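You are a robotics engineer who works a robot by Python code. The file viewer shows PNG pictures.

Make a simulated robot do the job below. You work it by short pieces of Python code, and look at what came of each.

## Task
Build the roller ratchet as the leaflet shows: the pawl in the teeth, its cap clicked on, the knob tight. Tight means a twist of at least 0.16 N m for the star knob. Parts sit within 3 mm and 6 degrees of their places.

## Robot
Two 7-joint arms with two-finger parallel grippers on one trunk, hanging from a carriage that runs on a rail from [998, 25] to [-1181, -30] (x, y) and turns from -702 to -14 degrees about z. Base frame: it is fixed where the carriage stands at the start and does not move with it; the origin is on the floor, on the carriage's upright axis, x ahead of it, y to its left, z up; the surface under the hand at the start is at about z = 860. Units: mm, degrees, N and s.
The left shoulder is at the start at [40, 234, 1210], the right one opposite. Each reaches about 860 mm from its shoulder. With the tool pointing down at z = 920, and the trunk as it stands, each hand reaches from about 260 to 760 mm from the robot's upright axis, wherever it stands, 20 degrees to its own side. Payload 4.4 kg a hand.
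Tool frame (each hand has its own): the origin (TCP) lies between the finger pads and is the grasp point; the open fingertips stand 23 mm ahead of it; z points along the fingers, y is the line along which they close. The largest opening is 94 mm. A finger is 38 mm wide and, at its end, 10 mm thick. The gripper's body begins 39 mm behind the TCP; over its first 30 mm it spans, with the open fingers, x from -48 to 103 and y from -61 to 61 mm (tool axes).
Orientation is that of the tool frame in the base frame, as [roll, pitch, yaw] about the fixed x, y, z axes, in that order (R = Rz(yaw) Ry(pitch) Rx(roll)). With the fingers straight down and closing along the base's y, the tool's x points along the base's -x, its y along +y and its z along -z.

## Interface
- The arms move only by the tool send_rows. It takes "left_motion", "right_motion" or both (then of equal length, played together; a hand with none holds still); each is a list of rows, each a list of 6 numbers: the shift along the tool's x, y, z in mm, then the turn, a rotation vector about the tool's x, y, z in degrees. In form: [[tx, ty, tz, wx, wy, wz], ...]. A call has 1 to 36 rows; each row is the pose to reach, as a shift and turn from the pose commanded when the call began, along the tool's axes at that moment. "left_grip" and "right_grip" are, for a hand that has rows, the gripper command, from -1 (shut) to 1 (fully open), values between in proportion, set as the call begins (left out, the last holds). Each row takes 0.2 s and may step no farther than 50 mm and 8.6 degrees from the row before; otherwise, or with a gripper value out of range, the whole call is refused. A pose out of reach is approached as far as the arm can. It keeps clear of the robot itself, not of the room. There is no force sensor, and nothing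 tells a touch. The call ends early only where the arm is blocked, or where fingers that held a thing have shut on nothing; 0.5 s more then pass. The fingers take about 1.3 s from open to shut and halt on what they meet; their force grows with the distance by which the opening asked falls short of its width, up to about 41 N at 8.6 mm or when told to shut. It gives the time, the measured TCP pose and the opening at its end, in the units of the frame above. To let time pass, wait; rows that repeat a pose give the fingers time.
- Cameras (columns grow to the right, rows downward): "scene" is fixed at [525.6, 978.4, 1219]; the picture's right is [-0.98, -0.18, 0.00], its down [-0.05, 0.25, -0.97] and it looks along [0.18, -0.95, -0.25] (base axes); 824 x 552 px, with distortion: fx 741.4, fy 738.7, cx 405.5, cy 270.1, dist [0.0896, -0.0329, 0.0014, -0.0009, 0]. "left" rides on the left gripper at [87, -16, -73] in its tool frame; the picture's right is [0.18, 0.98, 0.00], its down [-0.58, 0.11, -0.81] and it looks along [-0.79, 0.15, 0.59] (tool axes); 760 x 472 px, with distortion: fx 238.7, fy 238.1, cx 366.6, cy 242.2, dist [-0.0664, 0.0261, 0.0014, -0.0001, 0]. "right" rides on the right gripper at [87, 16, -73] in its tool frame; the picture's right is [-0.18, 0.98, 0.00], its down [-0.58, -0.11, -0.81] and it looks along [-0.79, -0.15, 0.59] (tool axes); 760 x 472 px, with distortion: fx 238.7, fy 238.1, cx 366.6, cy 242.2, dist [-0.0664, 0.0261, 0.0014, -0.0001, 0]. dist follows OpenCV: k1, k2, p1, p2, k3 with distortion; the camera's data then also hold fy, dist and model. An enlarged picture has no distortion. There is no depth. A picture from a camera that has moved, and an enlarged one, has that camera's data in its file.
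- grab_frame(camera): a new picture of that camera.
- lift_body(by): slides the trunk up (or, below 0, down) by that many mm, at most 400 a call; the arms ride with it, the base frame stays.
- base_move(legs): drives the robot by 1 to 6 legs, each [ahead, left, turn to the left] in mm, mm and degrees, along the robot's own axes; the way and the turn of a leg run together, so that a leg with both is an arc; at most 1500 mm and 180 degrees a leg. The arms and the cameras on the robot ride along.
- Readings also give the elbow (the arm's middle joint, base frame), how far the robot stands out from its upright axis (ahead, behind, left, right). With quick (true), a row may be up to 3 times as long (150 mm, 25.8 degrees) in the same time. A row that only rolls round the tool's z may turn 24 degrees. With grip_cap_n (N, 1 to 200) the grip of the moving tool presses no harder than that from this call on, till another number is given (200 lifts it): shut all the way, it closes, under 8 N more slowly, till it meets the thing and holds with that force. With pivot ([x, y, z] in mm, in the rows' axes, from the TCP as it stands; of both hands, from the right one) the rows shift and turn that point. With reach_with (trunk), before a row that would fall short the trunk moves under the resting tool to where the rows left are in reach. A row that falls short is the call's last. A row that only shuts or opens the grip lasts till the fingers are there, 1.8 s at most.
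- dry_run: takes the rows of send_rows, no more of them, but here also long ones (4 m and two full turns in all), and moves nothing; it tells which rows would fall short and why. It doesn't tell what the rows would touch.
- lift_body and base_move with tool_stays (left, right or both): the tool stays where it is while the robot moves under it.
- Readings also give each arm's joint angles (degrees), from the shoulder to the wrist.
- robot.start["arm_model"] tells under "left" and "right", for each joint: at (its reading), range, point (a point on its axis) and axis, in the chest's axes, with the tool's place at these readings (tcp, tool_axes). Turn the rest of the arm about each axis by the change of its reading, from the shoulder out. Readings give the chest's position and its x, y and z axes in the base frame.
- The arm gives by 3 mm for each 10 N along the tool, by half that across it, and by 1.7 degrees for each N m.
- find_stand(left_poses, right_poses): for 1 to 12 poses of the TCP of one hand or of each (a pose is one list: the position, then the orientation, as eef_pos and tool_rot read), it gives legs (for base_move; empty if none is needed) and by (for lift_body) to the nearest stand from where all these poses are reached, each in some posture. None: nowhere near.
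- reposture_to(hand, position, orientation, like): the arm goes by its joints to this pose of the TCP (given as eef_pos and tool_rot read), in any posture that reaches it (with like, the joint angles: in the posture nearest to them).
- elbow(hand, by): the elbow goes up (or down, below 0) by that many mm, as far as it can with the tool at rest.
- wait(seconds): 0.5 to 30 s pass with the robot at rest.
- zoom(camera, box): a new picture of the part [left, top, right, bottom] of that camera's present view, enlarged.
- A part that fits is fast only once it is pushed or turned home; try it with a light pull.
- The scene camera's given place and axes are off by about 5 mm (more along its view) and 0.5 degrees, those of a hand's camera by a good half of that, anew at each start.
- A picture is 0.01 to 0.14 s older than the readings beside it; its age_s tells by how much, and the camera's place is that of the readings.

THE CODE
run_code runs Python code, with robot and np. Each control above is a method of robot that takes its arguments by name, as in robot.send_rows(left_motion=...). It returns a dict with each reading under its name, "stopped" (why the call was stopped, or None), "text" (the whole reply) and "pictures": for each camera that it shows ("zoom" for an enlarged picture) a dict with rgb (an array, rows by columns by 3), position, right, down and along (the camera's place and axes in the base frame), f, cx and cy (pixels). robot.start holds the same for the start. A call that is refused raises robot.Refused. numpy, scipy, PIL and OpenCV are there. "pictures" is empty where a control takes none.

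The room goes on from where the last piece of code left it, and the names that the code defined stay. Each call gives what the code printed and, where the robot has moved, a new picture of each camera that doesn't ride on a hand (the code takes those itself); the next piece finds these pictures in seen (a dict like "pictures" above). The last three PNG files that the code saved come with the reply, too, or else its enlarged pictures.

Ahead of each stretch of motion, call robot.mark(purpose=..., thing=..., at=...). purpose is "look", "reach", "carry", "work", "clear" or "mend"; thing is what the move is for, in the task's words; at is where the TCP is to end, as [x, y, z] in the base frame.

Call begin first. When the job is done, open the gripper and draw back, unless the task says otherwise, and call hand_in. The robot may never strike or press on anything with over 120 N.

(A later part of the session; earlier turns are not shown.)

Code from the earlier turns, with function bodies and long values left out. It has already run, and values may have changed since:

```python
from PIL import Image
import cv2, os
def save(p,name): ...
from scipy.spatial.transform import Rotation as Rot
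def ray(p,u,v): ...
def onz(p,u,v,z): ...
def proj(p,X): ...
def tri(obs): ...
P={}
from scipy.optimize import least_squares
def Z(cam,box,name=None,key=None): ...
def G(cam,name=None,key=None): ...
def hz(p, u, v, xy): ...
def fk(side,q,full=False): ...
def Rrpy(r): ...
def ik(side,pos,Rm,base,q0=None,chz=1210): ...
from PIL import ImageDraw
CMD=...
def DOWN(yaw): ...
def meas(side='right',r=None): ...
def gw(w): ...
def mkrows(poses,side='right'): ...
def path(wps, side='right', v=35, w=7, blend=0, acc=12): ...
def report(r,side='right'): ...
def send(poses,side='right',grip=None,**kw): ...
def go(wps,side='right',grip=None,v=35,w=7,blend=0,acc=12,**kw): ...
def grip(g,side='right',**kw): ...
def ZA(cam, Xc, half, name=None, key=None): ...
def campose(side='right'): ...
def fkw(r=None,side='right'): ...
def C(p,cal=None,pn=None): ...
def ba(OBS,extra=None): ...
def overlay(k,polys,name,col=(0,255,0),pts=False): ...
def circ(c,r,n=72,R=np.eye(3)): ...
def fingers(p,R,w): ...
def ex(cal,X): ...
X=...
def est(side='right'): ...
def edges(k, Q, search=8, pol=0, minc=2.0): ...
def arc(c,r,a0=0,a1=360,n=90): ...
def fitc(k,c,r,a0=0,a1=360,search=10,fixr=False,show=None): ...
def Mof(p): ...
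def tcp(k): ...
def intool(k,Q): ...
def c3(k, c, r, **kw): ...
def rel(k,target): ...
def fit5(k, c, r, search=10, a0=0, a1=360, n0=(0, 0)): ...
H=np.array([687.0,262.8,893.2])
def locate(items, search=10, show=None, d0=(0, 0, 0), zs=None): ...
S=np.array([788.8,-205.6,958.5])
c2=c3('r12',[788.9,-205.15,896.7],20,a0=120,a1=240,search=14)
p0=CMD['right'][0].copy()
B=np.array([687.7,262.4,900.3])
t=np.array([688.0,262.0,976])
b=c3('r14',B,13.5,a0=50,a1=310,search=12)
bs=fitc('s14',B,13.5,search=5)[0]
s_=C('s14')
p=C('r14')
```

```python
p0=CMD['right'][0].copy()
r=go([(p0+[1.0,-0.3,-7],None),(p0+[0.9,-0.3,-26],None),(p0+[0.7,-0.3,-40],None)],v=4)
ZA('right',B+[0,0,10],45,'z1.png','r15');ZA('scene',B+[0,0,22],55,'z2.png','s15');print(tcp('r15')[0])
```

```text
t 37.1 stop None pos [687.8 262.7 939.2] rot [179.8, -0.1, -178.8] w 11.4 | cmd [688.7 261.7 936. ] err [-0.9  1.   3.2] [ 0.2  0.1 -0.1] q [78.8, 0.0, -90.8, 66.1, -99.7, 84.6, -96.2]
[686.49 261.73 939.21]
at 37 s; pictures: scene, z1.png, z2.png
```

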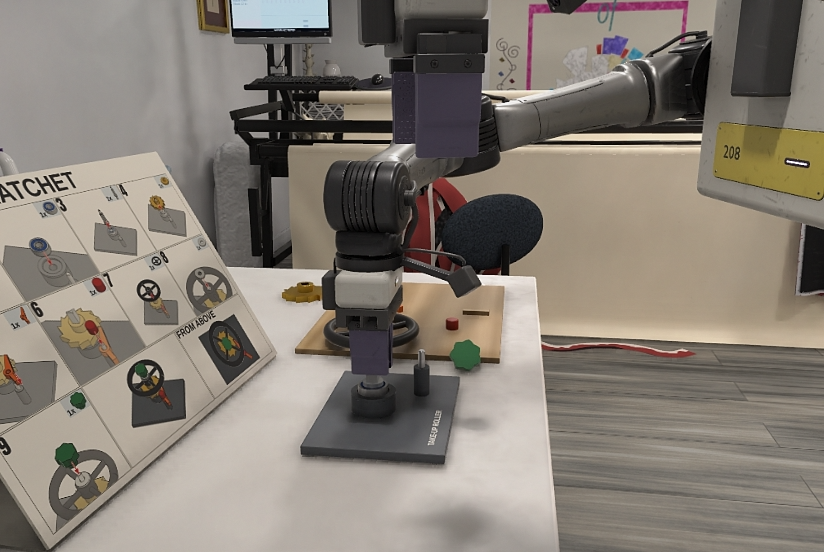

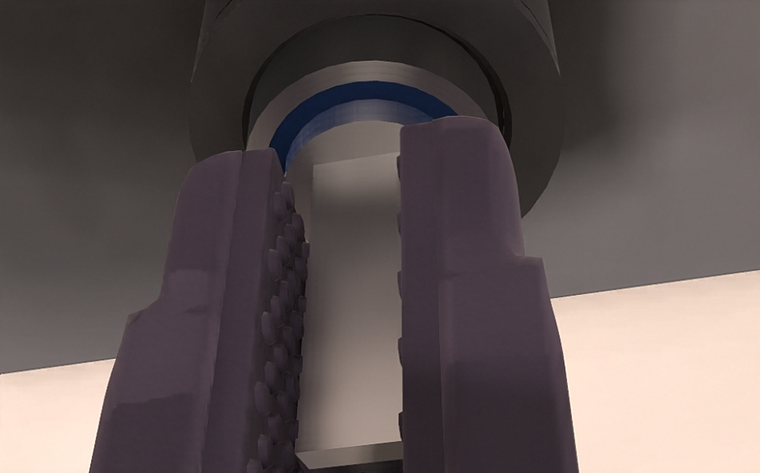

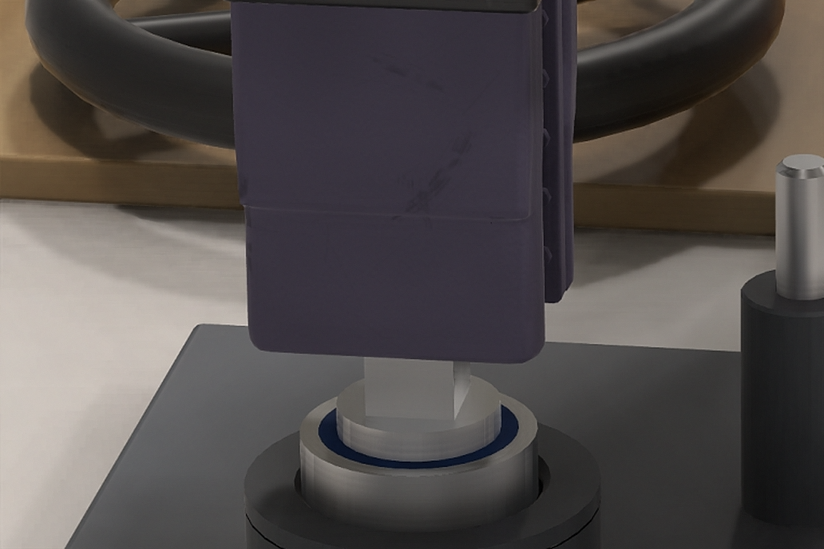

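```python
p=C('r13')
Q=np.array([onz(p,u,v,882.2) for u,v in[(552,381),(595,367),(612,388),(568,402)]]);D=np.roll(Q,-1,0)-Q;print(Q.mean(0),np.linalg.norm(D,axis=1),np.degrees(np.arctan2(D[:,1],D[:,0]))%90)
p0=CMD['right'][0].copy(); R0=CMD['right'][1]
robot.mark(purpose='clear',thing='shaft',at=[688,262,1000])
r=send([(p0+[0,0,1],R0),(p0+[0,0,2],R0)],grip=gw(46),grip_cap_n=200)
robot.mark(purpose='reach',thing='ratchet wheel',at=[897,-168,895])
r=go([(p0+[0,0,60],None),(p0+[0,0,75],None),([885,-145,985],DOWN(203.5)),([897,-168,935],None)],v=42,blend=10)
G('right','z3.png')
ZA('right',X['rat']-[0,0,10],70,'z1.png','r16');ZA('scene',B+[0,0,30],55,'z2.png','s16');print(tcp('r16')[0])
```

```text
[ 899.3  -167.69  882.2 ] [12.84 12.83 13.61 13.03] [23.74 24.15 24.52 20.75]
t 38.7 stop None pos [687.7 261.9 939.5] rot [179.9, -0.1, -178.8] w 45.5 | cmd [688.7 261.7 938. ] err [-1.   0.2  1.5] [ 0.1  0.1 -0.1] q [78.9, 0.0, -90.8, 66.2, -99.7, 84.7, -96.2]
t 42.4 stop None pos [ 900.4 -166.7  934.8] rot [180.0, 0.2, -156.4] w 45.5 | cmd [ 897. -168.  935.] err [ 3.4  1.3 -0.2] [ 0.08 -0.18  0.1 ] q [77.9, 45.8, -87.5, 67.3, -95.5, 80.8, -163.3]
[ 899.08 -167.22  934.3 ]
at 42 s; pictures: scene, z3.png, z1.png, z2.png
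```

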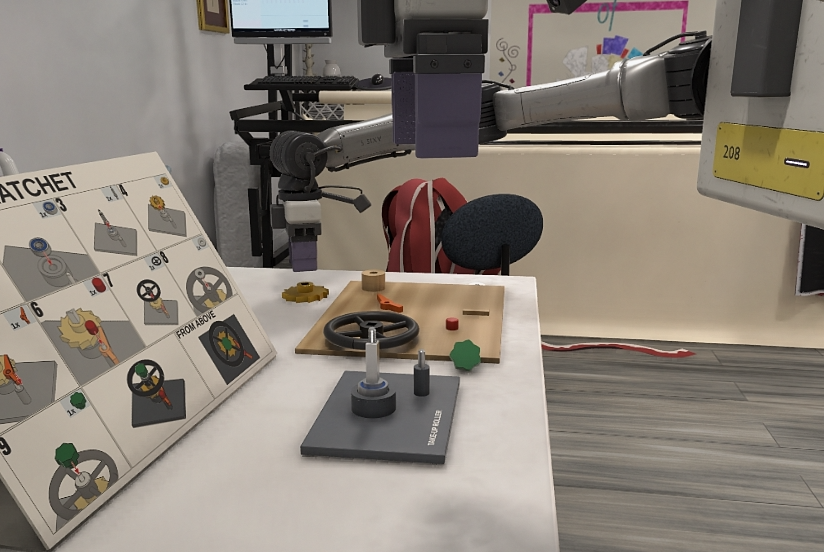

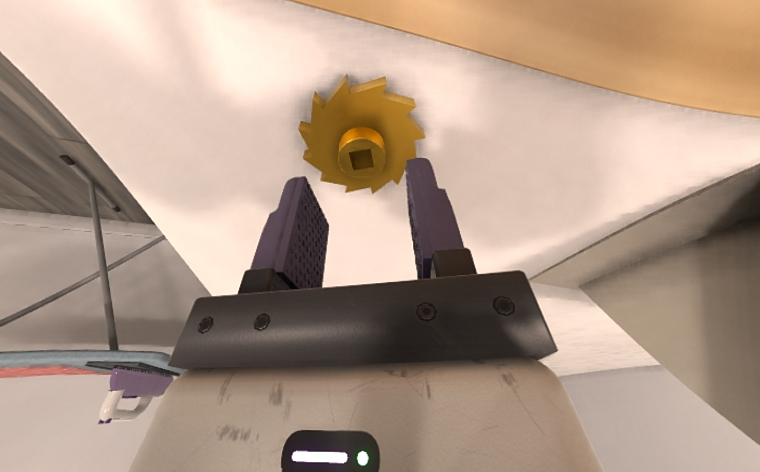

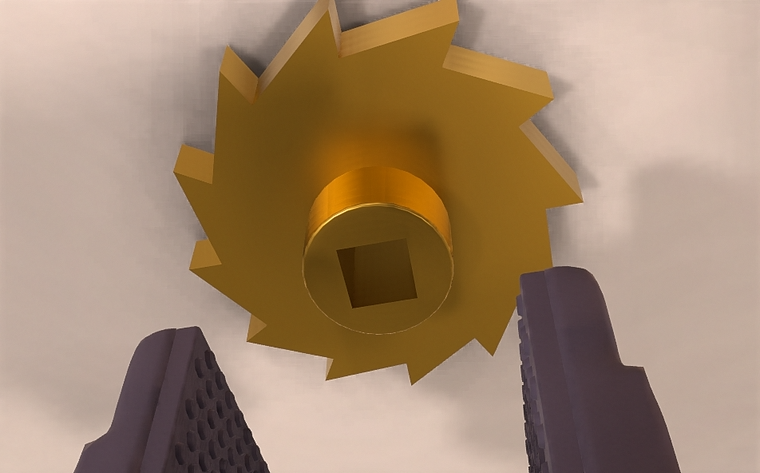

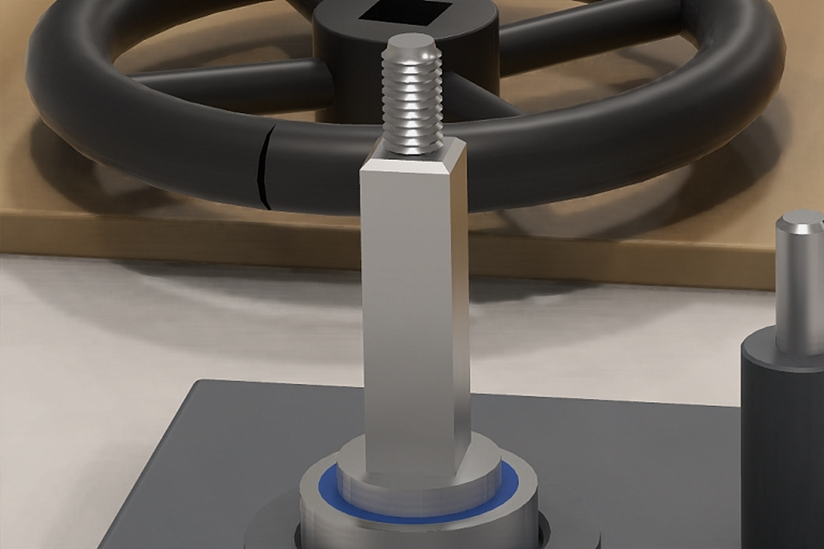

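```python
p=C('r16')
def sq(k,pts,z):
    Q=np.array([onz(C(k),u,v,z) for u,v in pts]);D=np.roll(Q,-1,0)-Q;a=np.degrees(np.arctan2(D[:,1],D[:,0]));a=(a+45)%90-45
    print('sq',Q.mean(0),np.linalg.norm(D,axis=1),a,a.mean()); return Q.mean(0),a.mean()
c,a=sq('r16',[(336,250),(406,239),(417,298),(351,308)],882.1)
fitc('r16',c,14,search=5)
T=np.array([onz(p,u,v,870.1) for u,v in[(459,22),(553,98),(583,202),(493,356),(412,385),(326,380),(247,341),(189,269),(173,172),(219,69)]])-c
print(np.linalg.norm(T[:,:2],axis=1),np.degrees(np.arctan2(T[:,1],T[:,0]))%30)
T=np.array([onz(p,u,v,870.1) for u,v in[(340,56),(443,67),(519,125),(547,209),(475,338),(407,364),(212,183)]])-c
print(np.linalg.norm(T[:,:2],axis=1),np.degrees(np.arctan2(T[:,1],T[:,0]))%30)
s_=C('s16');print([hz(s_,u,v,H[:2]) for u,v in[(411,41),(360,168),(467,148),(366,470),(471,440),(337,462),(501,462)]])
t=rel('r16',c+[0,0,13.0]);print(t)
r=go([(t,None)],v=14)
ZA('right',c,45,'z1.png','r17');print(tcp('r17')[0])
```

```text
sq [ 897.21 -168.31  882.1 ] [12.71 12.59 12.86 12.67] [22.88 23.5  23.24 22.78] 23.100407772399844
r16 c [ 897.04 -168.34  882.1 ] r 13.46 n 90 med 0.05 px [377.55 274.05]
[38.95 39.09 39.02 39.01 38.91 38.76 38.68 38.85 38.97 39.25] [23.45 23.93 23.78 23.95 24.04 23.91 23.66 23.4  23.59 23.19]
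[32.41 32.23 32.39 32.38 32.2  32.39 32.04] [23.03 23.21 23.96 23.51 23.79 23.97 23.1 ]
[(np.float64(963.28), 0.24), (np.float64(945.74), 7.28), (np.float64(948.21), -6.9), (np.float64(902.76), 7.31), (np.float64(906.7), -6.82), (np.float64(904.06), 11.16), (np.float64(903.47), -10.8)]
[ 895.12 -169.08  895.8 ]
t 43.5 stop None pos [ 894.5 -166.8  896. ] rot [-179.9, 0.2, -156.4] w 45.5 | cmd [ 895.12 -169.08  895.8 ] err [-0.62  2.28  0.2 ] [-0.01 -0.22  0.1 ] q [74.5, 44.9, -88.1, 66.0, -96.5, 77.1, -163.6]
[ 893.5  -168.19  896.07]
at 44 s; pictures: scene, z1.png
```

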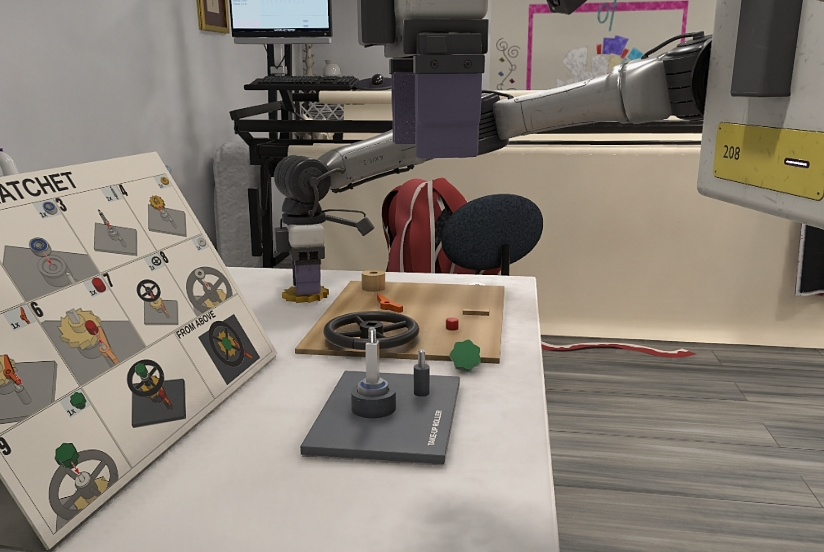

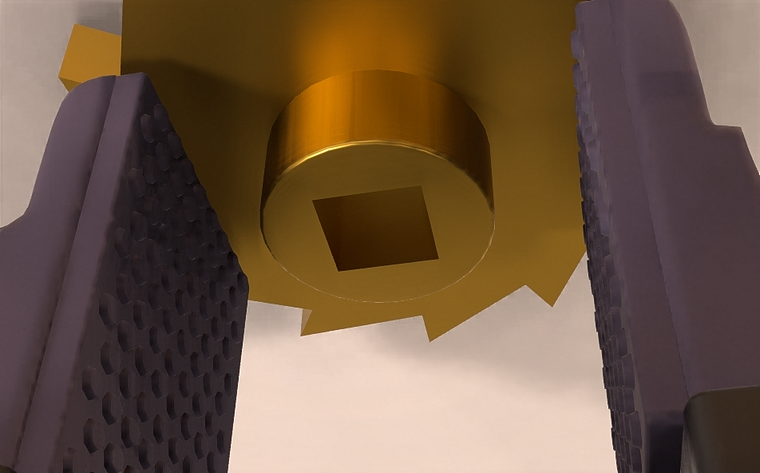

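```python
c,a=sq('r17',[(312,200),(421,186),(439,259),(338,271)],882.1);print(intool('r17',c))
r=grip(-1,grip_cap_n=25)
ZA('right',c,45,'z1.png','r18');print(tcp('r18')[0])
def sqpts(c,side,yaw,R=np.eye(3)):
    Rz=Rot.from_euler('z',yaw,degrees=True).as_matrix()
    return np.array(c)+np.array([[1,1,0],[-1,1,0],[-1,-1,0],[1,-1,0],[1,1,0]])*side/2@Rz.T@R.T
def fitlines(ks,segs,x0,free=(0,1,2,3,4,5),search=10,show=None,minc=1.0):
    # pose (xyz, tilt x, tilt y, yaw) of a model made of line segments
    x=np.array(x0,float); free=list(free)
    if isinstance(ks,str): ks=[ks]
    def T(x,Q): return np.array(Q)@(Rot.from_rotvec(np.radians([x[3],x[4],0]))*Rot.from_euler('z',x[5],degrees=True)).as_matrix().T+x[:3]
    for sr in(search,max(3,search/2),3,2.5):
        E=[]
        for k in ks:
            for a,b in (segs[k] if isinstance(segs,dict) else segs):
                e=edges(k,T(x,np.array(a)+np.linspace(.15,.85,8)[:,None]*(np.array(b)-np.array(a))),sr,minc=minc)
                if len(e): E.append((k,a,b,e))
        Cs={k:C(k) for k in ks}
        def f(y):
            xx=x.copy();xx[free]=y;out=[]
            for k,a,b,e in E:
                A,Bq=proj(Cs[k],T(xx,[a,b]));t=(Bq-A)/np.linalg.norm(Bq-A);out+=list((e-A)@np.array([t[1],-t[0]]))
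            return np.array(out)
        s=least_squares(f,x[free],loss='cauchy',f_scale=max(0.5,sr/6));x[free]=s.x
    if show:
        for k,name in show.items():
            im=Image.fromarray(np.clip(Cs[k]['rgb']*1.3,0,255).astype(np.uint8));dr=ImageDraw.Draw(im)
            for a,b in (segs[k] if isinstance(segs,dict) else segs): dr.line([tuple(q) for q in proj(Cs[k],T(x,[a,b]))],fill=(0,255,0))
            for kk,a,b,e in E:
                if kk==k:
                    for u,v in e: dr.point((u,v),fill=(255,0,0))
            im.save(name)
    print('fitlines',x,'med px %.2f n %d'%(np.median(abs(s.fun)),len(s.fun)),('intool',intool(ks[0],x[:3])) if P[ks[0]]['cam']=='right' else '')
    return x
q=sqpts([0,0,0],12.7,0); SQ=[(q[i],q[i+1]) for i in range(4)]
def pol(r,a,z): return np.array([r*np.cos(np.radians(a)),r*np.sin(np.radians(a)),z])
TEETH=[(pol(39,30*i,-12),pol(32.3,30*i,-12)) for i in range(12)]+[(pol(39,30*i,-12),pol(32.3,30*i+30,-12)) for i in range(12)]
fitlines('r16',SQ+TEETH,[897.2,-168.3,882.1,0,0,23.6],show={'r16':'z2.png'})
x=fitlines('r18',SQ+TEETH,[*c,0,0,23.6],free=(0,1,2,5),search=20,show={'r18':'z1.png'}); RT=intool('r18',x[:3])
```

```text
sq [ 896.15 -168.87  882.1 ] [12.74 12.7  12.8  12.71] [23.09 23.88 23.17 23.6 ] 23.435694758357293
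[-2.1  -1.67 13.98]
t 44.9 stop None pos [ 894.7 -167.1  896.2] rot [-179.9, 0.2, -156.4] w 26.8 | cmd [ 895.12 -169.08  895.8 ] err [-0.42  1.98  0.4 ] [-0.01 -0.22  0.1 ] q [74.5, 45.0, -88.1, 66.0, -96.6, 77.1, -163.6]
[ 893.67 -168.54  896.23]
fitlines [ 897.39 -168.25  881.6    -0.     -0.05   23.61] med px 0.23 n 218 ('intool', array([ 2.26, -0.25, 52.69]))
fitlines [ 895.56 -167.8   882.04    0.      0.     23.6 ] med px 0.24 n 135 ('intool', array([-1.96, -0.05, 14.2 ]))
at 45 s; pictures: scene, z2.png, z1.png
```

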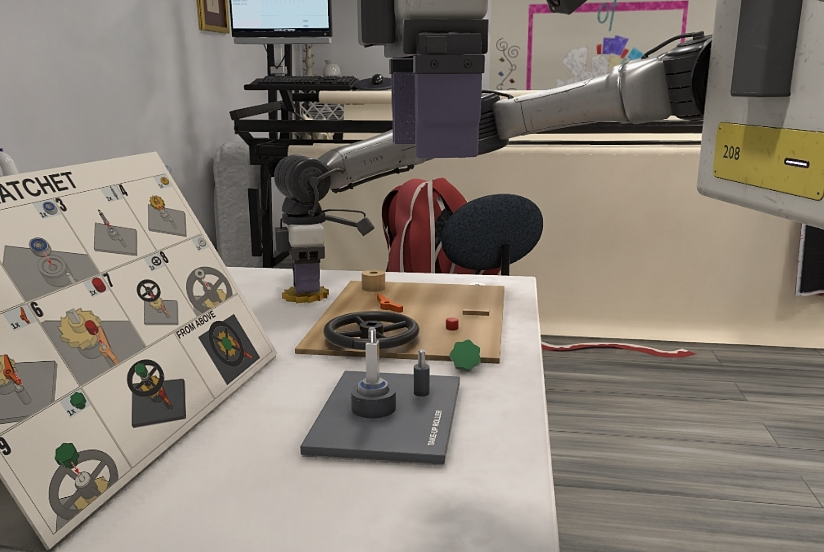

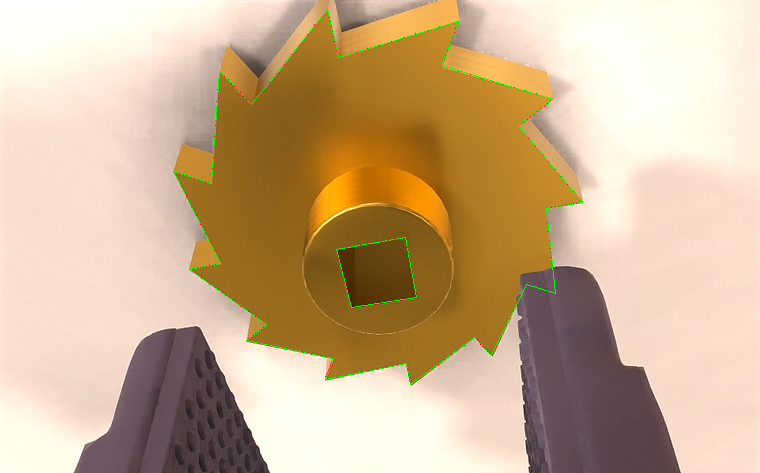

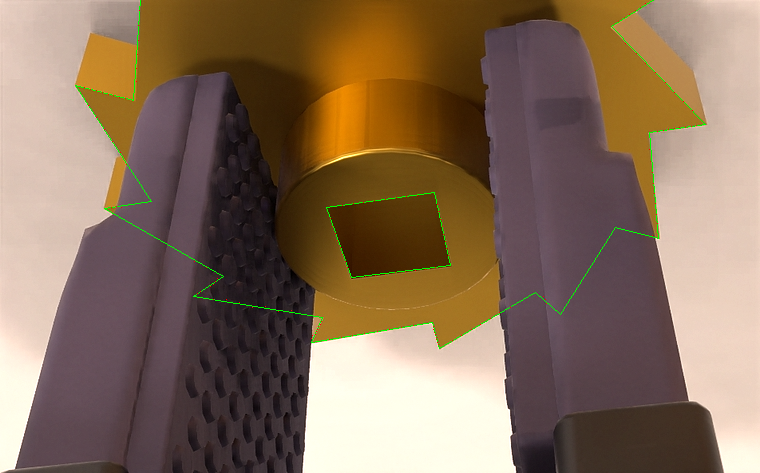

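```python
p0=CMD['right'][0].copy()
robot.mark(purpose='carry',thing='ratchet wheel',at=[685.2,262.7,940.5])
t=np.array([686.3,262.0,1006])
r=go([(p0+[0,0,50],None),([720,190,1018],DOWN(181.6)),(t+[0,0,12],None),(t,None)],v=38,blend=9,acc=9)
p,R=tcp(G('right'));c=p+R@RT
ZA('right',c-[0,0,22],62,'z1.png','r19');ZA('scene',[687,263,965],55,'z2.png','s19');print(tcp('r19')[0])
x=fitlines('r19',SQ+TEETH,[*c,0,0,1.7],search=12,show={'r19':'z1.png'})
G('right','z3.png')
```

```text
t 49.2 stop None pos [ 684.9  260.8 1008.3] rot [179.7, 0.1, -178.1] w 26.8 | cmd [ 686.3  262.  1006. ] err [-1.4 -1.2  2.3] [ 0.3  -0.09  0.3 ] q [84.2, 0.9, -87.8, 70.0, -96.2, 89.7, -94.5]
[ 683.76  261.95 1006.71]
fitlines [685.84 262.05 992.47   0.42   0.05   1.77] med px 0.24 n 191 ('intool', array([-2.01, -0.06, 14.24]))
at 49 s; pictures: scene, z2.png, z1.png, z3.png
```

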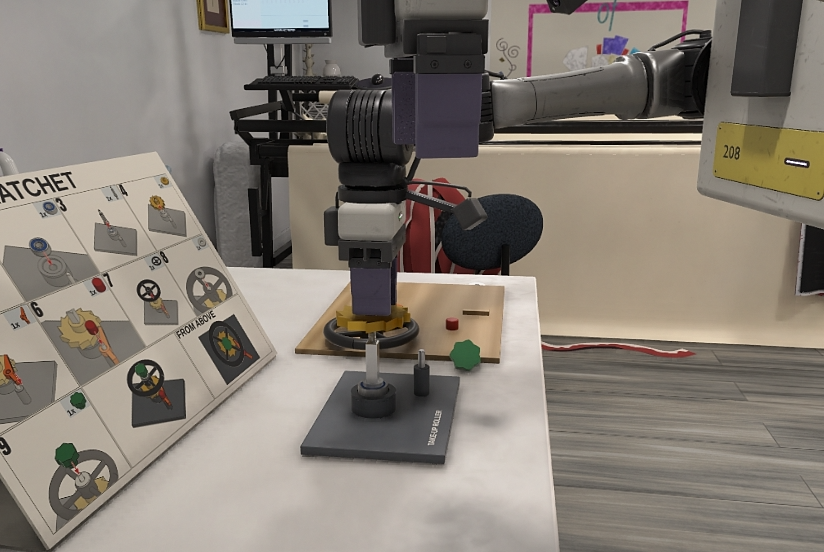

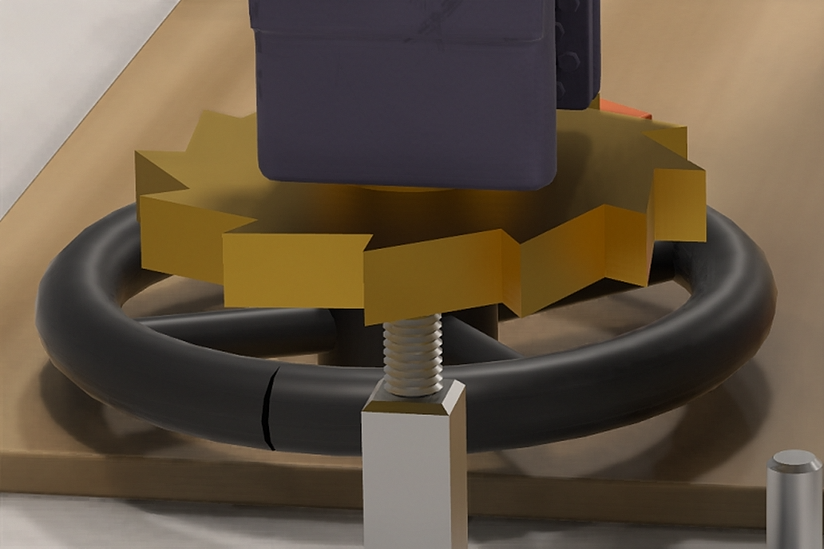

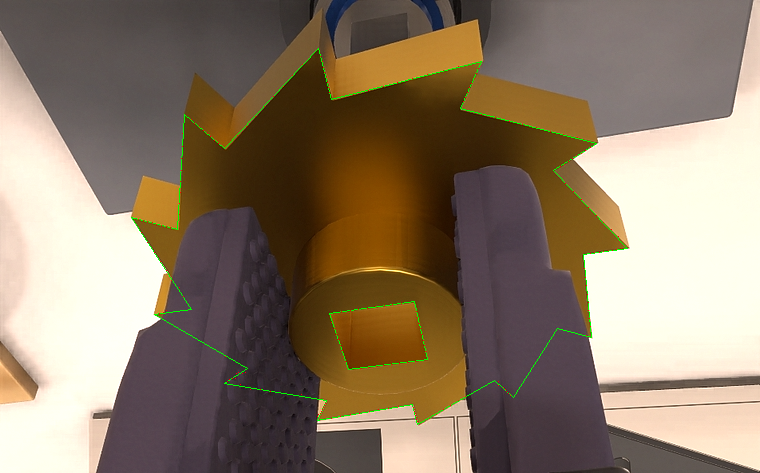

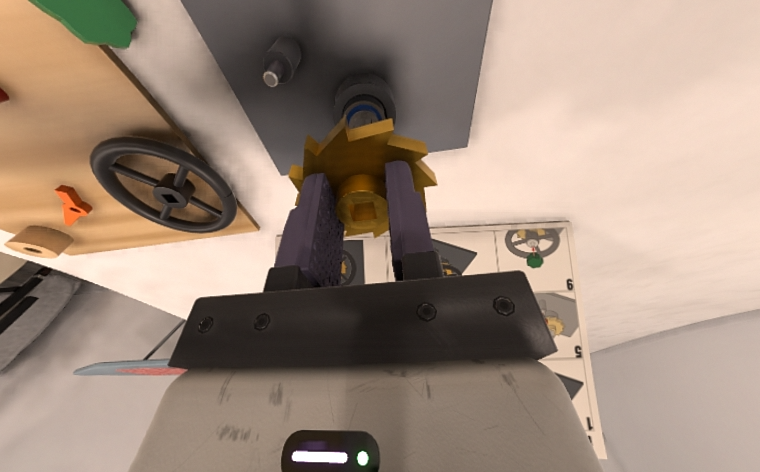

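```python
xr=x.copy()
ZA('right',B,35,'z1.png','r19b')
b=fitc('r19b',B,13.5,a0=100,a1=260,search=16,fixr=True,show='z1.png')[0]
# scene: vertical edges of the near teeth
VT=[(pol(39,a,-12),pol(39,a,-22)) for a in(0,30,60,90,180)]+[(pol(39,a,-12),pol(32.3,a+30,-12)) for a in(0,30,60,90)]+[(pol(39,a,-22),pol(32.3,a+30,-22)) for a in(60,90,120)]
xs=fitlines('s19',VT,xr,free=(0,2),search=10,show={'s19':'z2.png'})
print(b,xr[:3],xs[:3])
```

```text
r19b c [686.9  262.71 900.3 ] r 13.50 n 82 med 0.01 px [384.22 229.6 ]
fitlines [686.17 262.05 993.07   0.42   0.05   1.77] med px 0.25 n 96 
[686.9  262.71 900.3 ] [685.84 262.05 992.47] [686.17 262.05 993.07]
at 49 s; pictures: z1.png, z2.png
```

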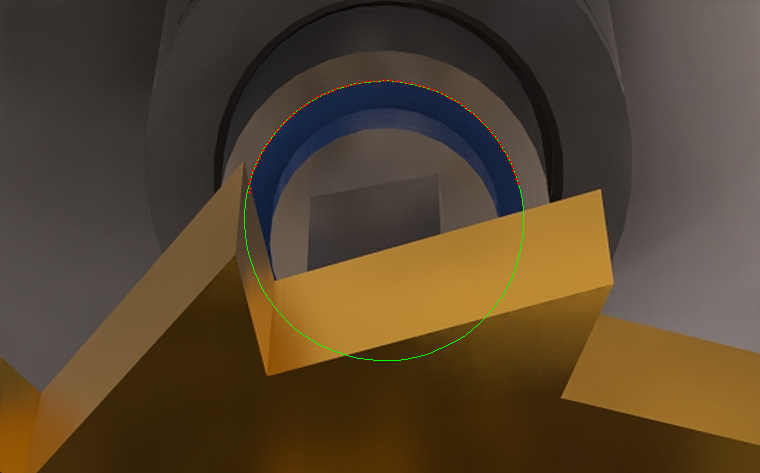

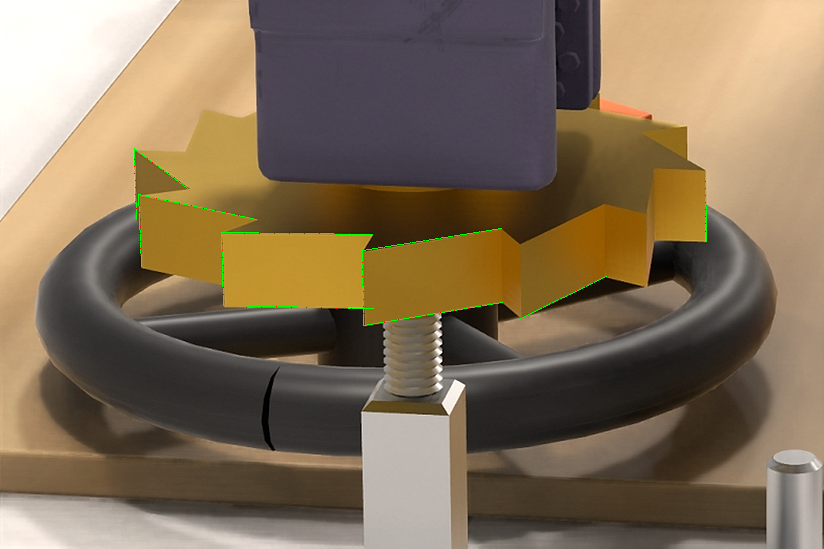

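```python
p0=CMD['right'][0].copy(); z0=tcp('r19')[0][2]
r=go([(p0+[1.05,0.6,-8],None,6),(p0+[1.05,0.6,-19],None,6),(p0+[1.05,0.6,-30],None,3)],v=4)
p,R=tcp(G('right'));c=p+R@RT
ZA('right',c-[0,0,15],55,'z1.png','r20');x=fitlines('r20',SQ+TEETH,[*c,0,0,1.7],search=12)
print('sank',z0-p[2])
if x[2]-22<943.5:
    r=go([(p0+[1.05,0.6,-68],None)],v=6)
    p,R=tcp(G('right'));c=p+R@RT
    ZA('right',c-[0,0,15],55,'z1.png','r21');x=fitlines('r21',TEETH,[*c,0,0,1.7],search=12)
ZA('scene',[687,263,925],55,'z2.png','s21')
```

```text
t 50.8 stop None pos [686.3 262.8 975.5] rot [179.8, 0.1, -178.1] w 26.8 | cmd [687.35 262.6  976.  ] err [-1.05  0.2  -0.5 ] [ 0.2  -0.09  0.3 ] q [81.8, 0.3, -89.4, 68.0, -97.9, 87.2, -95.7]
fitlines [689.84 263.05 961.72   0.36   0.16   1.91] med px 0.24 n 186 ('intool', array([-1.99, -0.05, 14.21]))
sank 30.78107535113668
t 52.6 stop None pos [685.7 263.3 940. ] rot [179.7, -0.1, -178.1] w 26.8 | cmd [687.35 262.6  938.  ] err [-1.65  0.7   2.  ] [0.3  0.11 0.3 ] q [79.1, -0.2, -91.1, 66.3, -99.5, 84.5, -96.5]
fitlines [689.32 262.34 927.88   0.22   0.98   1.69] med px 0.27 n 151 ('intool', array([-2.02, -0.08, 14.22]))
at 53 s; pictures: scene, z1.png, z2.png
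```

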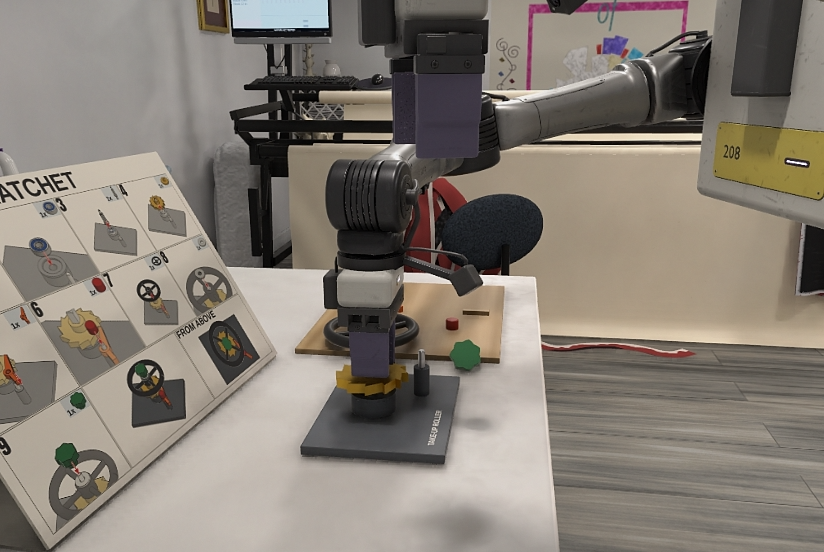

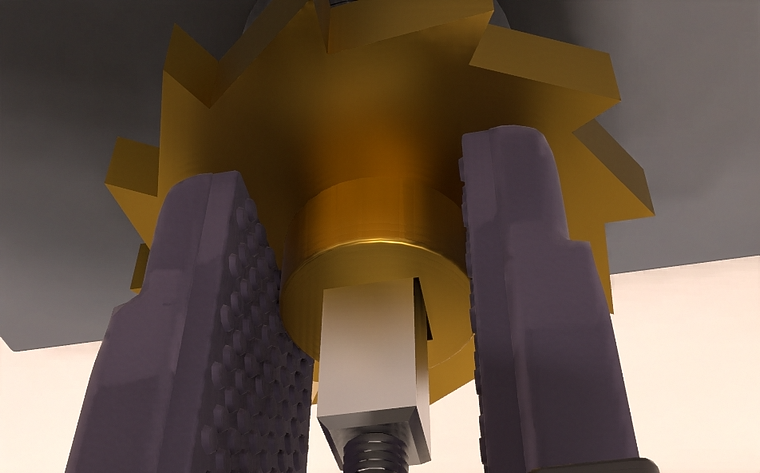

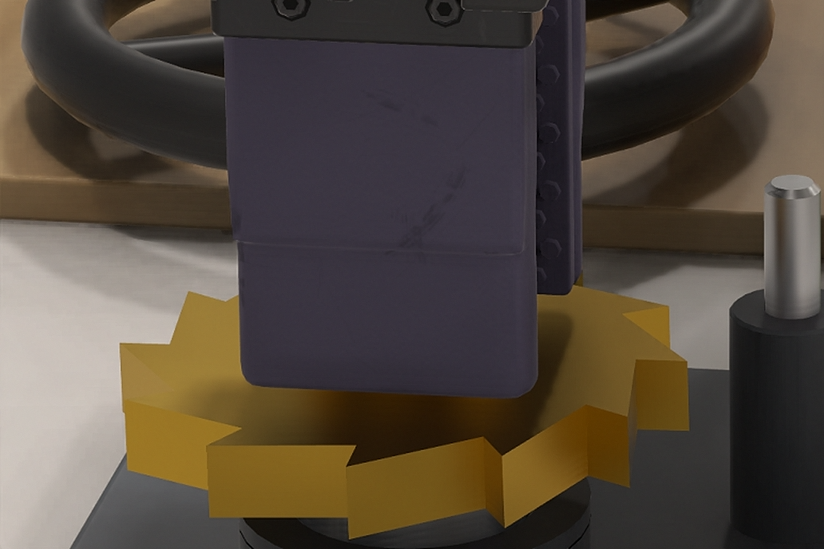

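```python
xs=fitlines('s21',VT,[687,262.8,926.3,0,0,1.7],free=(0,2,4,5),search=10)
def ortho(k,c,half,z,name,sc=8,yaw=0):
    # top view: picture right = -y, up = +x
    n=int(2*half*sc); g=(np.arange(n)-n/2)/sc; U,V=np.meshgrid(g,g)
    Q=np.c_[c[0]-V.ravel(),c[1]-U.ravel(),np.full(n*n,z)]; uv=proj(C(k),Q).astype(np.float32)
    im=cv2.remap(P[k]['rgb'].astype(np.uint8),uv[:,0].reshape(n,n),uv[:,1].reshape(n,n),cv2.INTER_CUBIC)
    Image.fromarray(im).save(name); return im
ortho('r_sh',X['pawl'],55,878.2,'z1.png',sc=7)
p=C('r_sh');c=onz(p,522,119,878.2)
for u,v in[(415,178),(418,184),(507,141),(505,105),(564,44),(586,54),(527,97),(548,104)]:
    q=onz(p,u,v,878.2)-c;print(q[:2],round(np.hypot(*q[:2]),1),round(np.degrees(np.arctan2(q[1],q[0])),1))
```

```text
fitlines [688.59 262.8  926.41   0.     0.98   1.81] med px 0.26 n 96 
[ 19.76 -40.69] 45.2 -64.1
[ 22.87 -39.79] 45.9 -60.1
[ 8.88 -5.62] 10.5 -32.3
[-7.28 -5.97] 9.4 -140.6
[-28.68  14.66] 32.2 152.9
[-23.26  22.25] 32.2 136.3
[-9.25  1.89] 9.4 168.5
[-4.82  9.33] 10.5 117.3
at 53 s; pictures: z1.png
```

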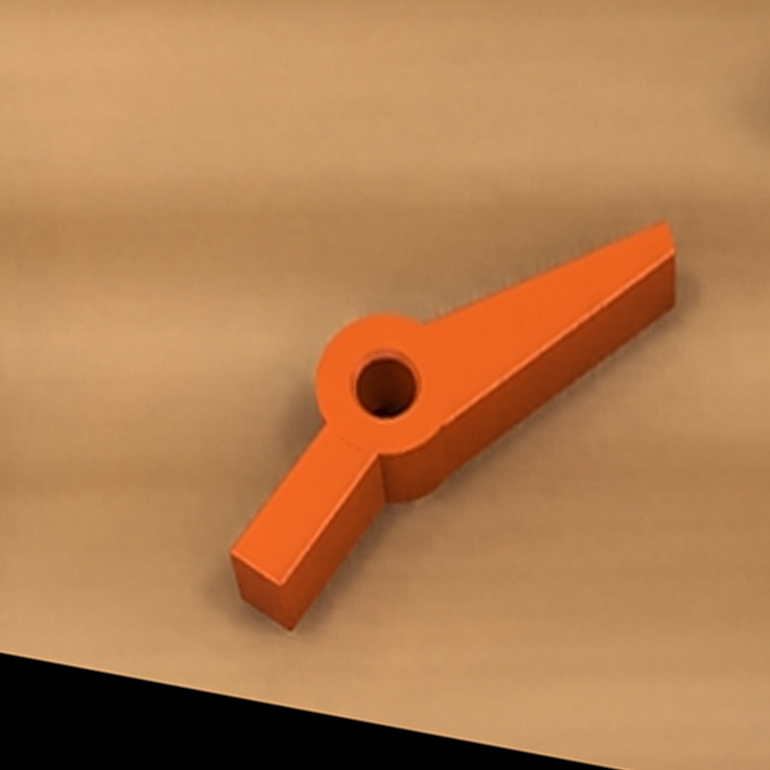

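```python
sq('r4w',[(308,235),(383,252),(407,305),(337,291)],892)
p0=CMD['right'][0].copy(); R0=CMD['right'][1]
robot.mark(purpose='clear',thing='ratchet wheel',at=[686,262,1000])
r=send([(p0+[-1,0,1],R0),(p0+[-1,0,2],R0)],grip=gw(40),grip_cap_n=200)
robot.mark(purpose='reach',thing='pawl',at=[720.4,-82.9,892.5])
r=go([(p0+[-1,0,58],None),(p0+[-1,0,72],None),([719,-60,985],DOWN(144.4)),([720.4,-82.9,930],None)],v=42,blend=10)
G('right','z3.png')
ZA('right',X['pawl'],55,'z1.png','r22');ZA('scene',B+[-10,0,30],60,'z2.png','s22');print(tcp('r22')[0])
xs=fitlines('s22',VT,[687,262.8,926.3,0,0,1.7],free=(0,2,3,4,5),search=10)
```

```text
sq [736.44  43.62 892.  ] [12.58 11.94 12.66 12.2 ] [-7.96 -7.73 -6.75 -8.11] -7.63847164540582
t 53.4 stop None pos [685.8 263.5 939.9] rot [179.7, 0.0, -178.1] w 39.9 | cmd [686.35 262.6  940.  ] err [-0.55  0.9  -0.1 ] [0.3  0.01 0.3 ] q [79.1, -0.2, -91.1, 66.3, -99.5, 84.5, -96.4]
t 56.6 stop None pos [721.2 -82.8 928.7] rot [179.9, 0.2, 144.4] w 39.9 | cmd [720.4 -82.9 930. ] err [ 0.8  0.1 -1.3] [-0.04 -0.22  0.  ] q [74.4, 51.6, -89.0, 108.7, -102.9, 82.5, -68.2]
[719.5  -82.74 929.75]
fitlines [687.91 262.8  926.24  -0.16  -0.04   1.85] med px 0.24 n 96
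at 57 s; pictures: scene, z3.png, z1.png, z2.png
```

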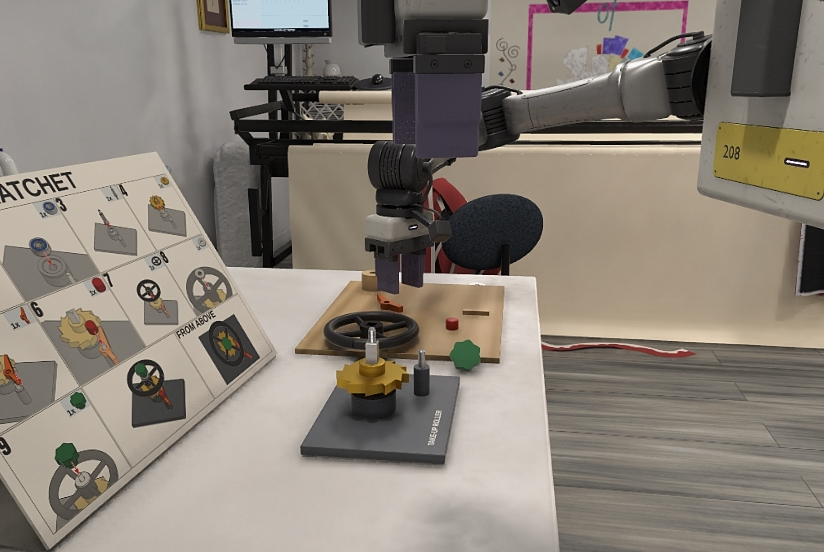

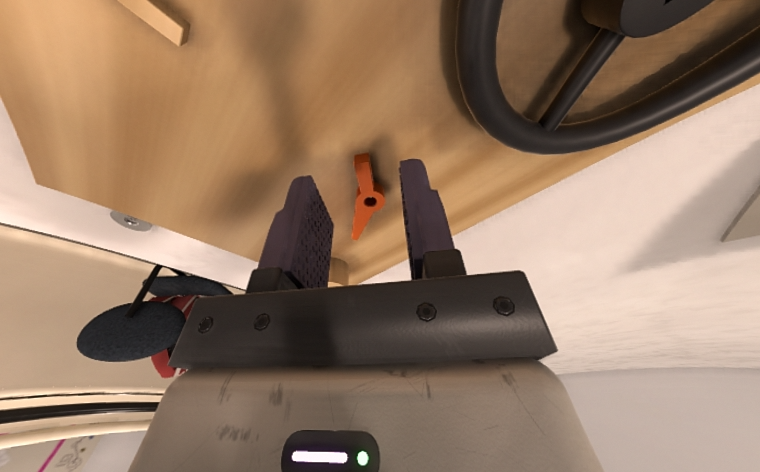

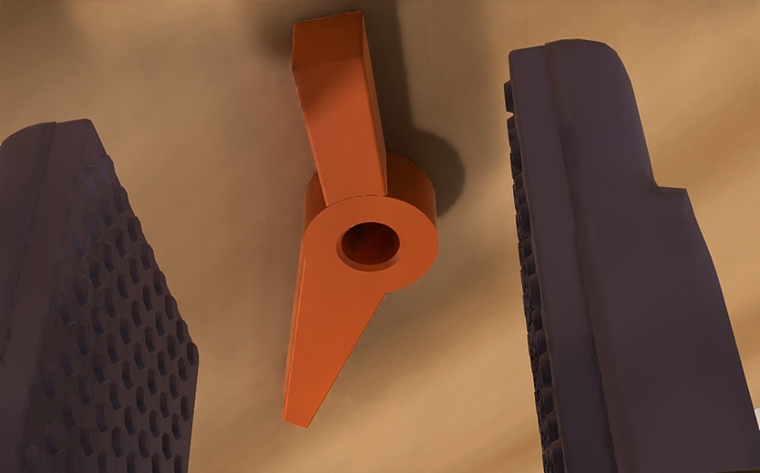

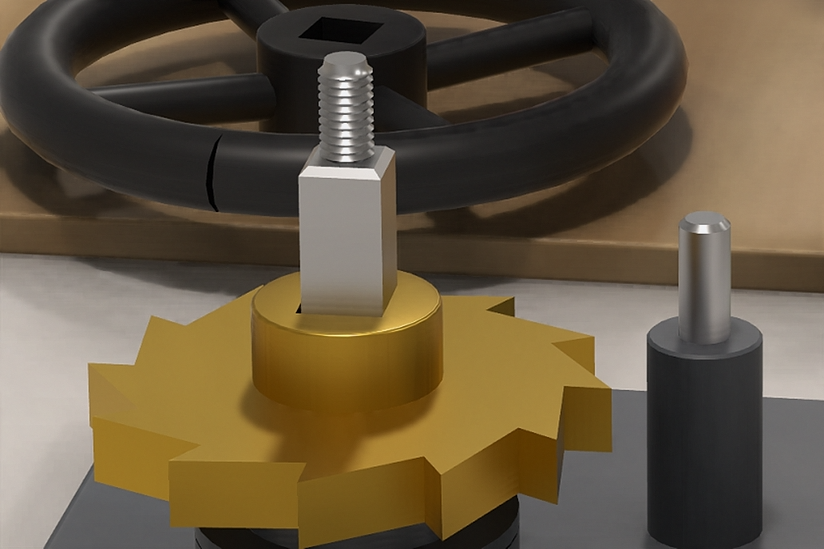

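```python
p=C('r22');c=onz(p,370,246,878.1)
c,rr,_=fitc('r22',c,10,a0=-25,a1=110,search=5,fixr=True); c2=fitc('r22',c,5.1,search=3)[0]
pts=np.array([onz(p,u,v,878.1) for u,v in[(293,69),(363,57),(386,194),(327,205),(384,293),(306,427),(285,421),(305,256)]])
print(pts-c)
ta=np.degrees(np.arctan2(*((pts[0]+pts[1])/2-c)[[1,0]])); print(ta)
Rz=Rot.from_euler('z',ta,degrees=True).as_matrix(); print((pts-c)@Rz)
```

```text
r22 c [ 745.06 -101.85  878.1 ] r 10.00 n 90 med 0.04 px [370.64 246.81]
r22 c [ 745.05 -102.04  878.1 ] r 5.00 n 90 med 0.04 px [369.69 247.44]
[[-28.84  15.17   0.  ]
 [-23.69  22.54   0.  ]
 [ -5.66   8.79   0.  ]
 [-10.28   1.53   0.  ]
 [  8.48  -5.6    0.  ]
 [ 23.18 -40.01   0.  ]
 [ 19.24 -41.27   0.  ]
 [ -5.77  -8.16   0.  ]]
144.3198448124999
[[ 32.27   4.49   0.  ]
 [ 32.39  -4.49   0.  ]
 [  9.73  -3.84   0.  ]
 [  9.24   4.75   0.  ]
 [-10.15  -0.4    0.  ]
 [-42.16  18.98   0.  ]
 [-39.7   22.3    0.  ]
 [ -0.07   9.99   0.  ]]
at 57 s; pictures: none, as the robot has not moved
```

```python
PW=[([32,4.5,0],[32,-4.5,0]),([32,4.5,0],[9,4.5,0]),([32,-4.5,0],[9,-4.5,0]),([-10,-0.45,0],[-42.2,18.8,0]),([0,9.9,0],[-39.8,22.1,0]),([-42.2,18.8,0],[-39.8,22.1,0])]+[(pol(10.03,a,0),pol(10.03,a+12,0)) for a in range(190,330,12)]
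xp=fitlines('r22',PW,[*c,0,0,144.4],free=(0,1,5),search=5,show={'r22':'z2.png'})
u=pol(1,xp[5],0)
t=rel('r22',xp[:3]+30.3*u+[0,0,13.8]);print(t)
r=go([(t,DOWN(xp[5]))],v=14,grip=gw(28))
ZA('right',c+15*u,40,'z1.png','r23');print(tcp('r23')[0])
xp=fitlines('r23',PW,xp,free=(0,1,5),search=20,show={'r23':'z1.png'})
```

```text
fitlines [ 745.05 -101.85  878.1     0.      0.    144.67] med px 0.25 n 143 ('intool', array([-31.75,  -0.74,  51.74]))
[721.23 -84.48 892.15]
t 57.8 stop None pos [723.1 -82.8 890.2] rot [179.9, 0.0, 144.7] w 27.9 | cmd [721.23 -84.48 892.15] err [ 1.87  1.68 -1.95] [ 0.08 -0.06  0.03] q [70.9, 50.8, -90.3, 106.1, -106.0, 79.0, -69.2]
[721.63 -84.7  890.44]
fitlines [ 744.3  -100.46  878.1     0.      0.    144.5 ] med px 0.02 n 135 ('intool', array([-27.57,   0.31,  12.41]))
at 58 s; pictures: scene, z2.png, z1.png
```

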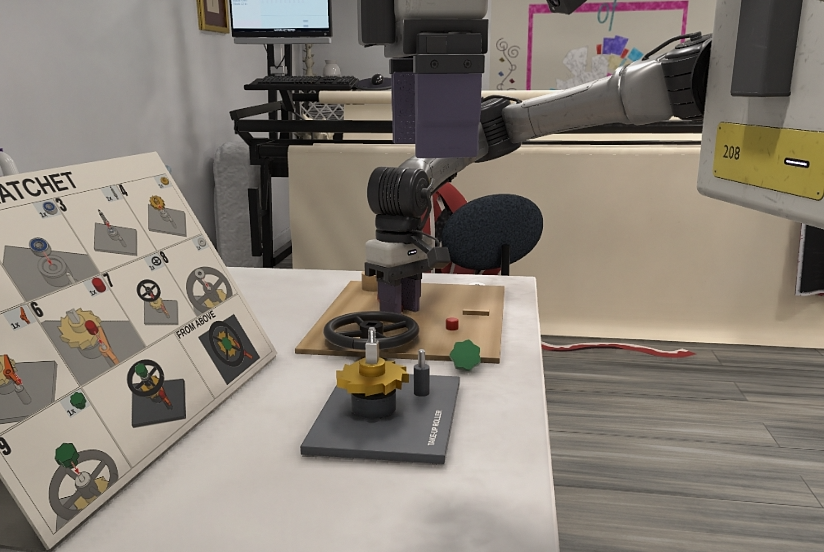

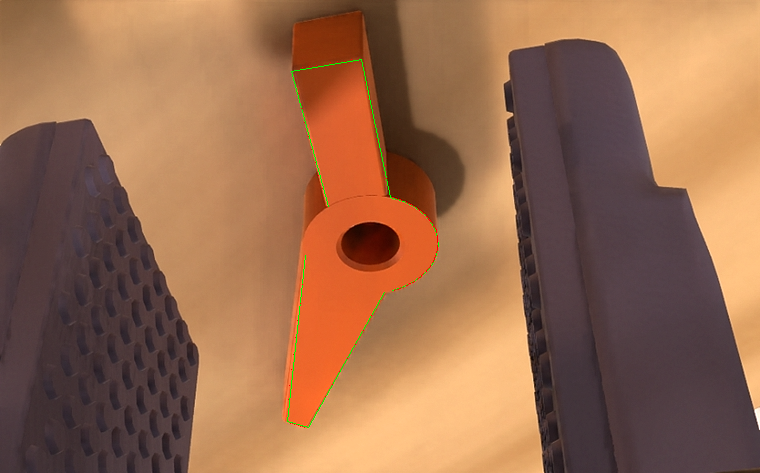

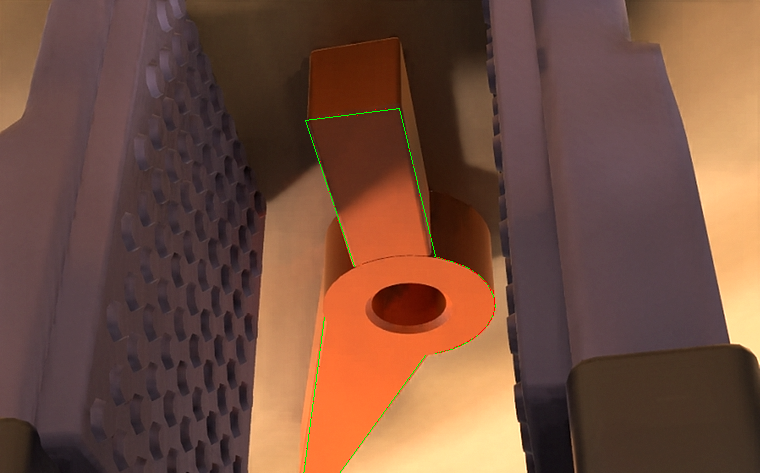

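```python
PW2=PW+[([32,4.5,0],[32,4.5,-10]),([32,-4.5,0],[32,-4.5,-10]),([32,4.5,-10],[32,-4.5,-10])]+[(pol(5.02,a,0),pol(5.02,a+15,0)) for a in range(90,270,15)]
xa=fitlines('r22',PW2,[745.05,-101.85,878.1,0,0,144.6],free=(0,1,2,5),search=5)
xp=fitlines('r23',PW2,xp,free=(0,1,2,5),search=5)
ZA('scene',[725,-85,880],45,'z2.png','s23')
p,R=tcp('r23'); overlay('s23',fingers(p+(np.array([744.9,-100.6,878.2])-xp[:3]),R,27.9),'z2.png')
```

```text
fitlines [ 744.06 -101.01  879.48    0.      0.    144.55] med px 0.25 n 264 ('intool', array([-30.46,  -0.63,  50.35]))
fitlines [ 744.34 -100.47  878.11    0.      0.    144.49] med px 0.24 n 255 ('intool', array([-27.61,   0.32,  12.41]))
at 58 s; pictures: z2.png
```

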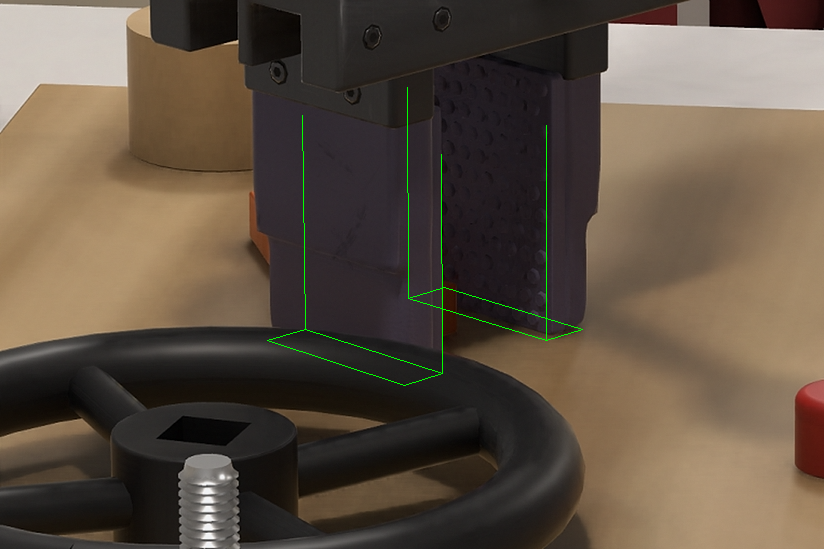

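```python
p0=CMD['right'][0].copy()
r=go([(p0+2.6*u+[0,0,1.3],None)],v=5)
ZA('right',c+15*u,40,'z1.png','r24');xp=fitlines('r24',PW2,xp,free=(0,1,5),search=20);xp=fitlines('r24',PW2,xp,free=(0,1,2,5),search=6); PT=intool('r24',xp[:3])
r=grip(-1,grip_cap_n=15)
ZA('right',c+15*u,40,'z1.png','r25');print(tcp('r25')[0])
TE=[([32,4.5,0],[32,-4.5,0]),([32,4.5,-10],[32,-4.5,-10])]
p,R=tcp('r25'); PT[1]=0
xq=fitlines('r25',TE,[*(p+R@PT),0,0,144.6],free=(0,),search=8,show={'r25':'z1.png'})
```

```text
t 58.4 stop None pos [719.6 -83.3 893. ] rot [179.9, 0.1, 144.5] w 27.9 | cmd [719.11 -82.98 893.45] err [ 0.49 -0.32 -0.45] [ 0.02 -0.14 -0.17] q [71.0, 50.9, -90.2, 106.7, -106.0, 79.3, -68.7]
fitlines [ 746.8  -101.14  878.11    0.      0.    144.6 ] med px 0.42 n 238 ('intool', array([-33.16,   1.09,  16.47]))
fitlines [744.78 -99.46 879.95   0.     0.   144.52] med px 0.25 n 253 ('intool', array([-30.55,   1.29,  14.62]))
t 60.4 stop None pos [719.7 -83.3 893.1] rot [180.0, 0.1, 144.9] w 8.0 | cmd [719.11 -82.98 893.45] err [ 0.59 -0.32 -0.35] [-0.06 -0.08  0.23] q [71.1, 50.9, -90.2, 106.7, -106.0, 79.3, -69.0]
[718.79 -82.96 893.64]
fitlines [ 743.67 -100.62  879.14    0.      0.    144.6 ] med px 0.68 n 12 ('intool', array([-30.45,  -0.07,  14.62]))
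at 60 s; pictures: scene, z1.png
```

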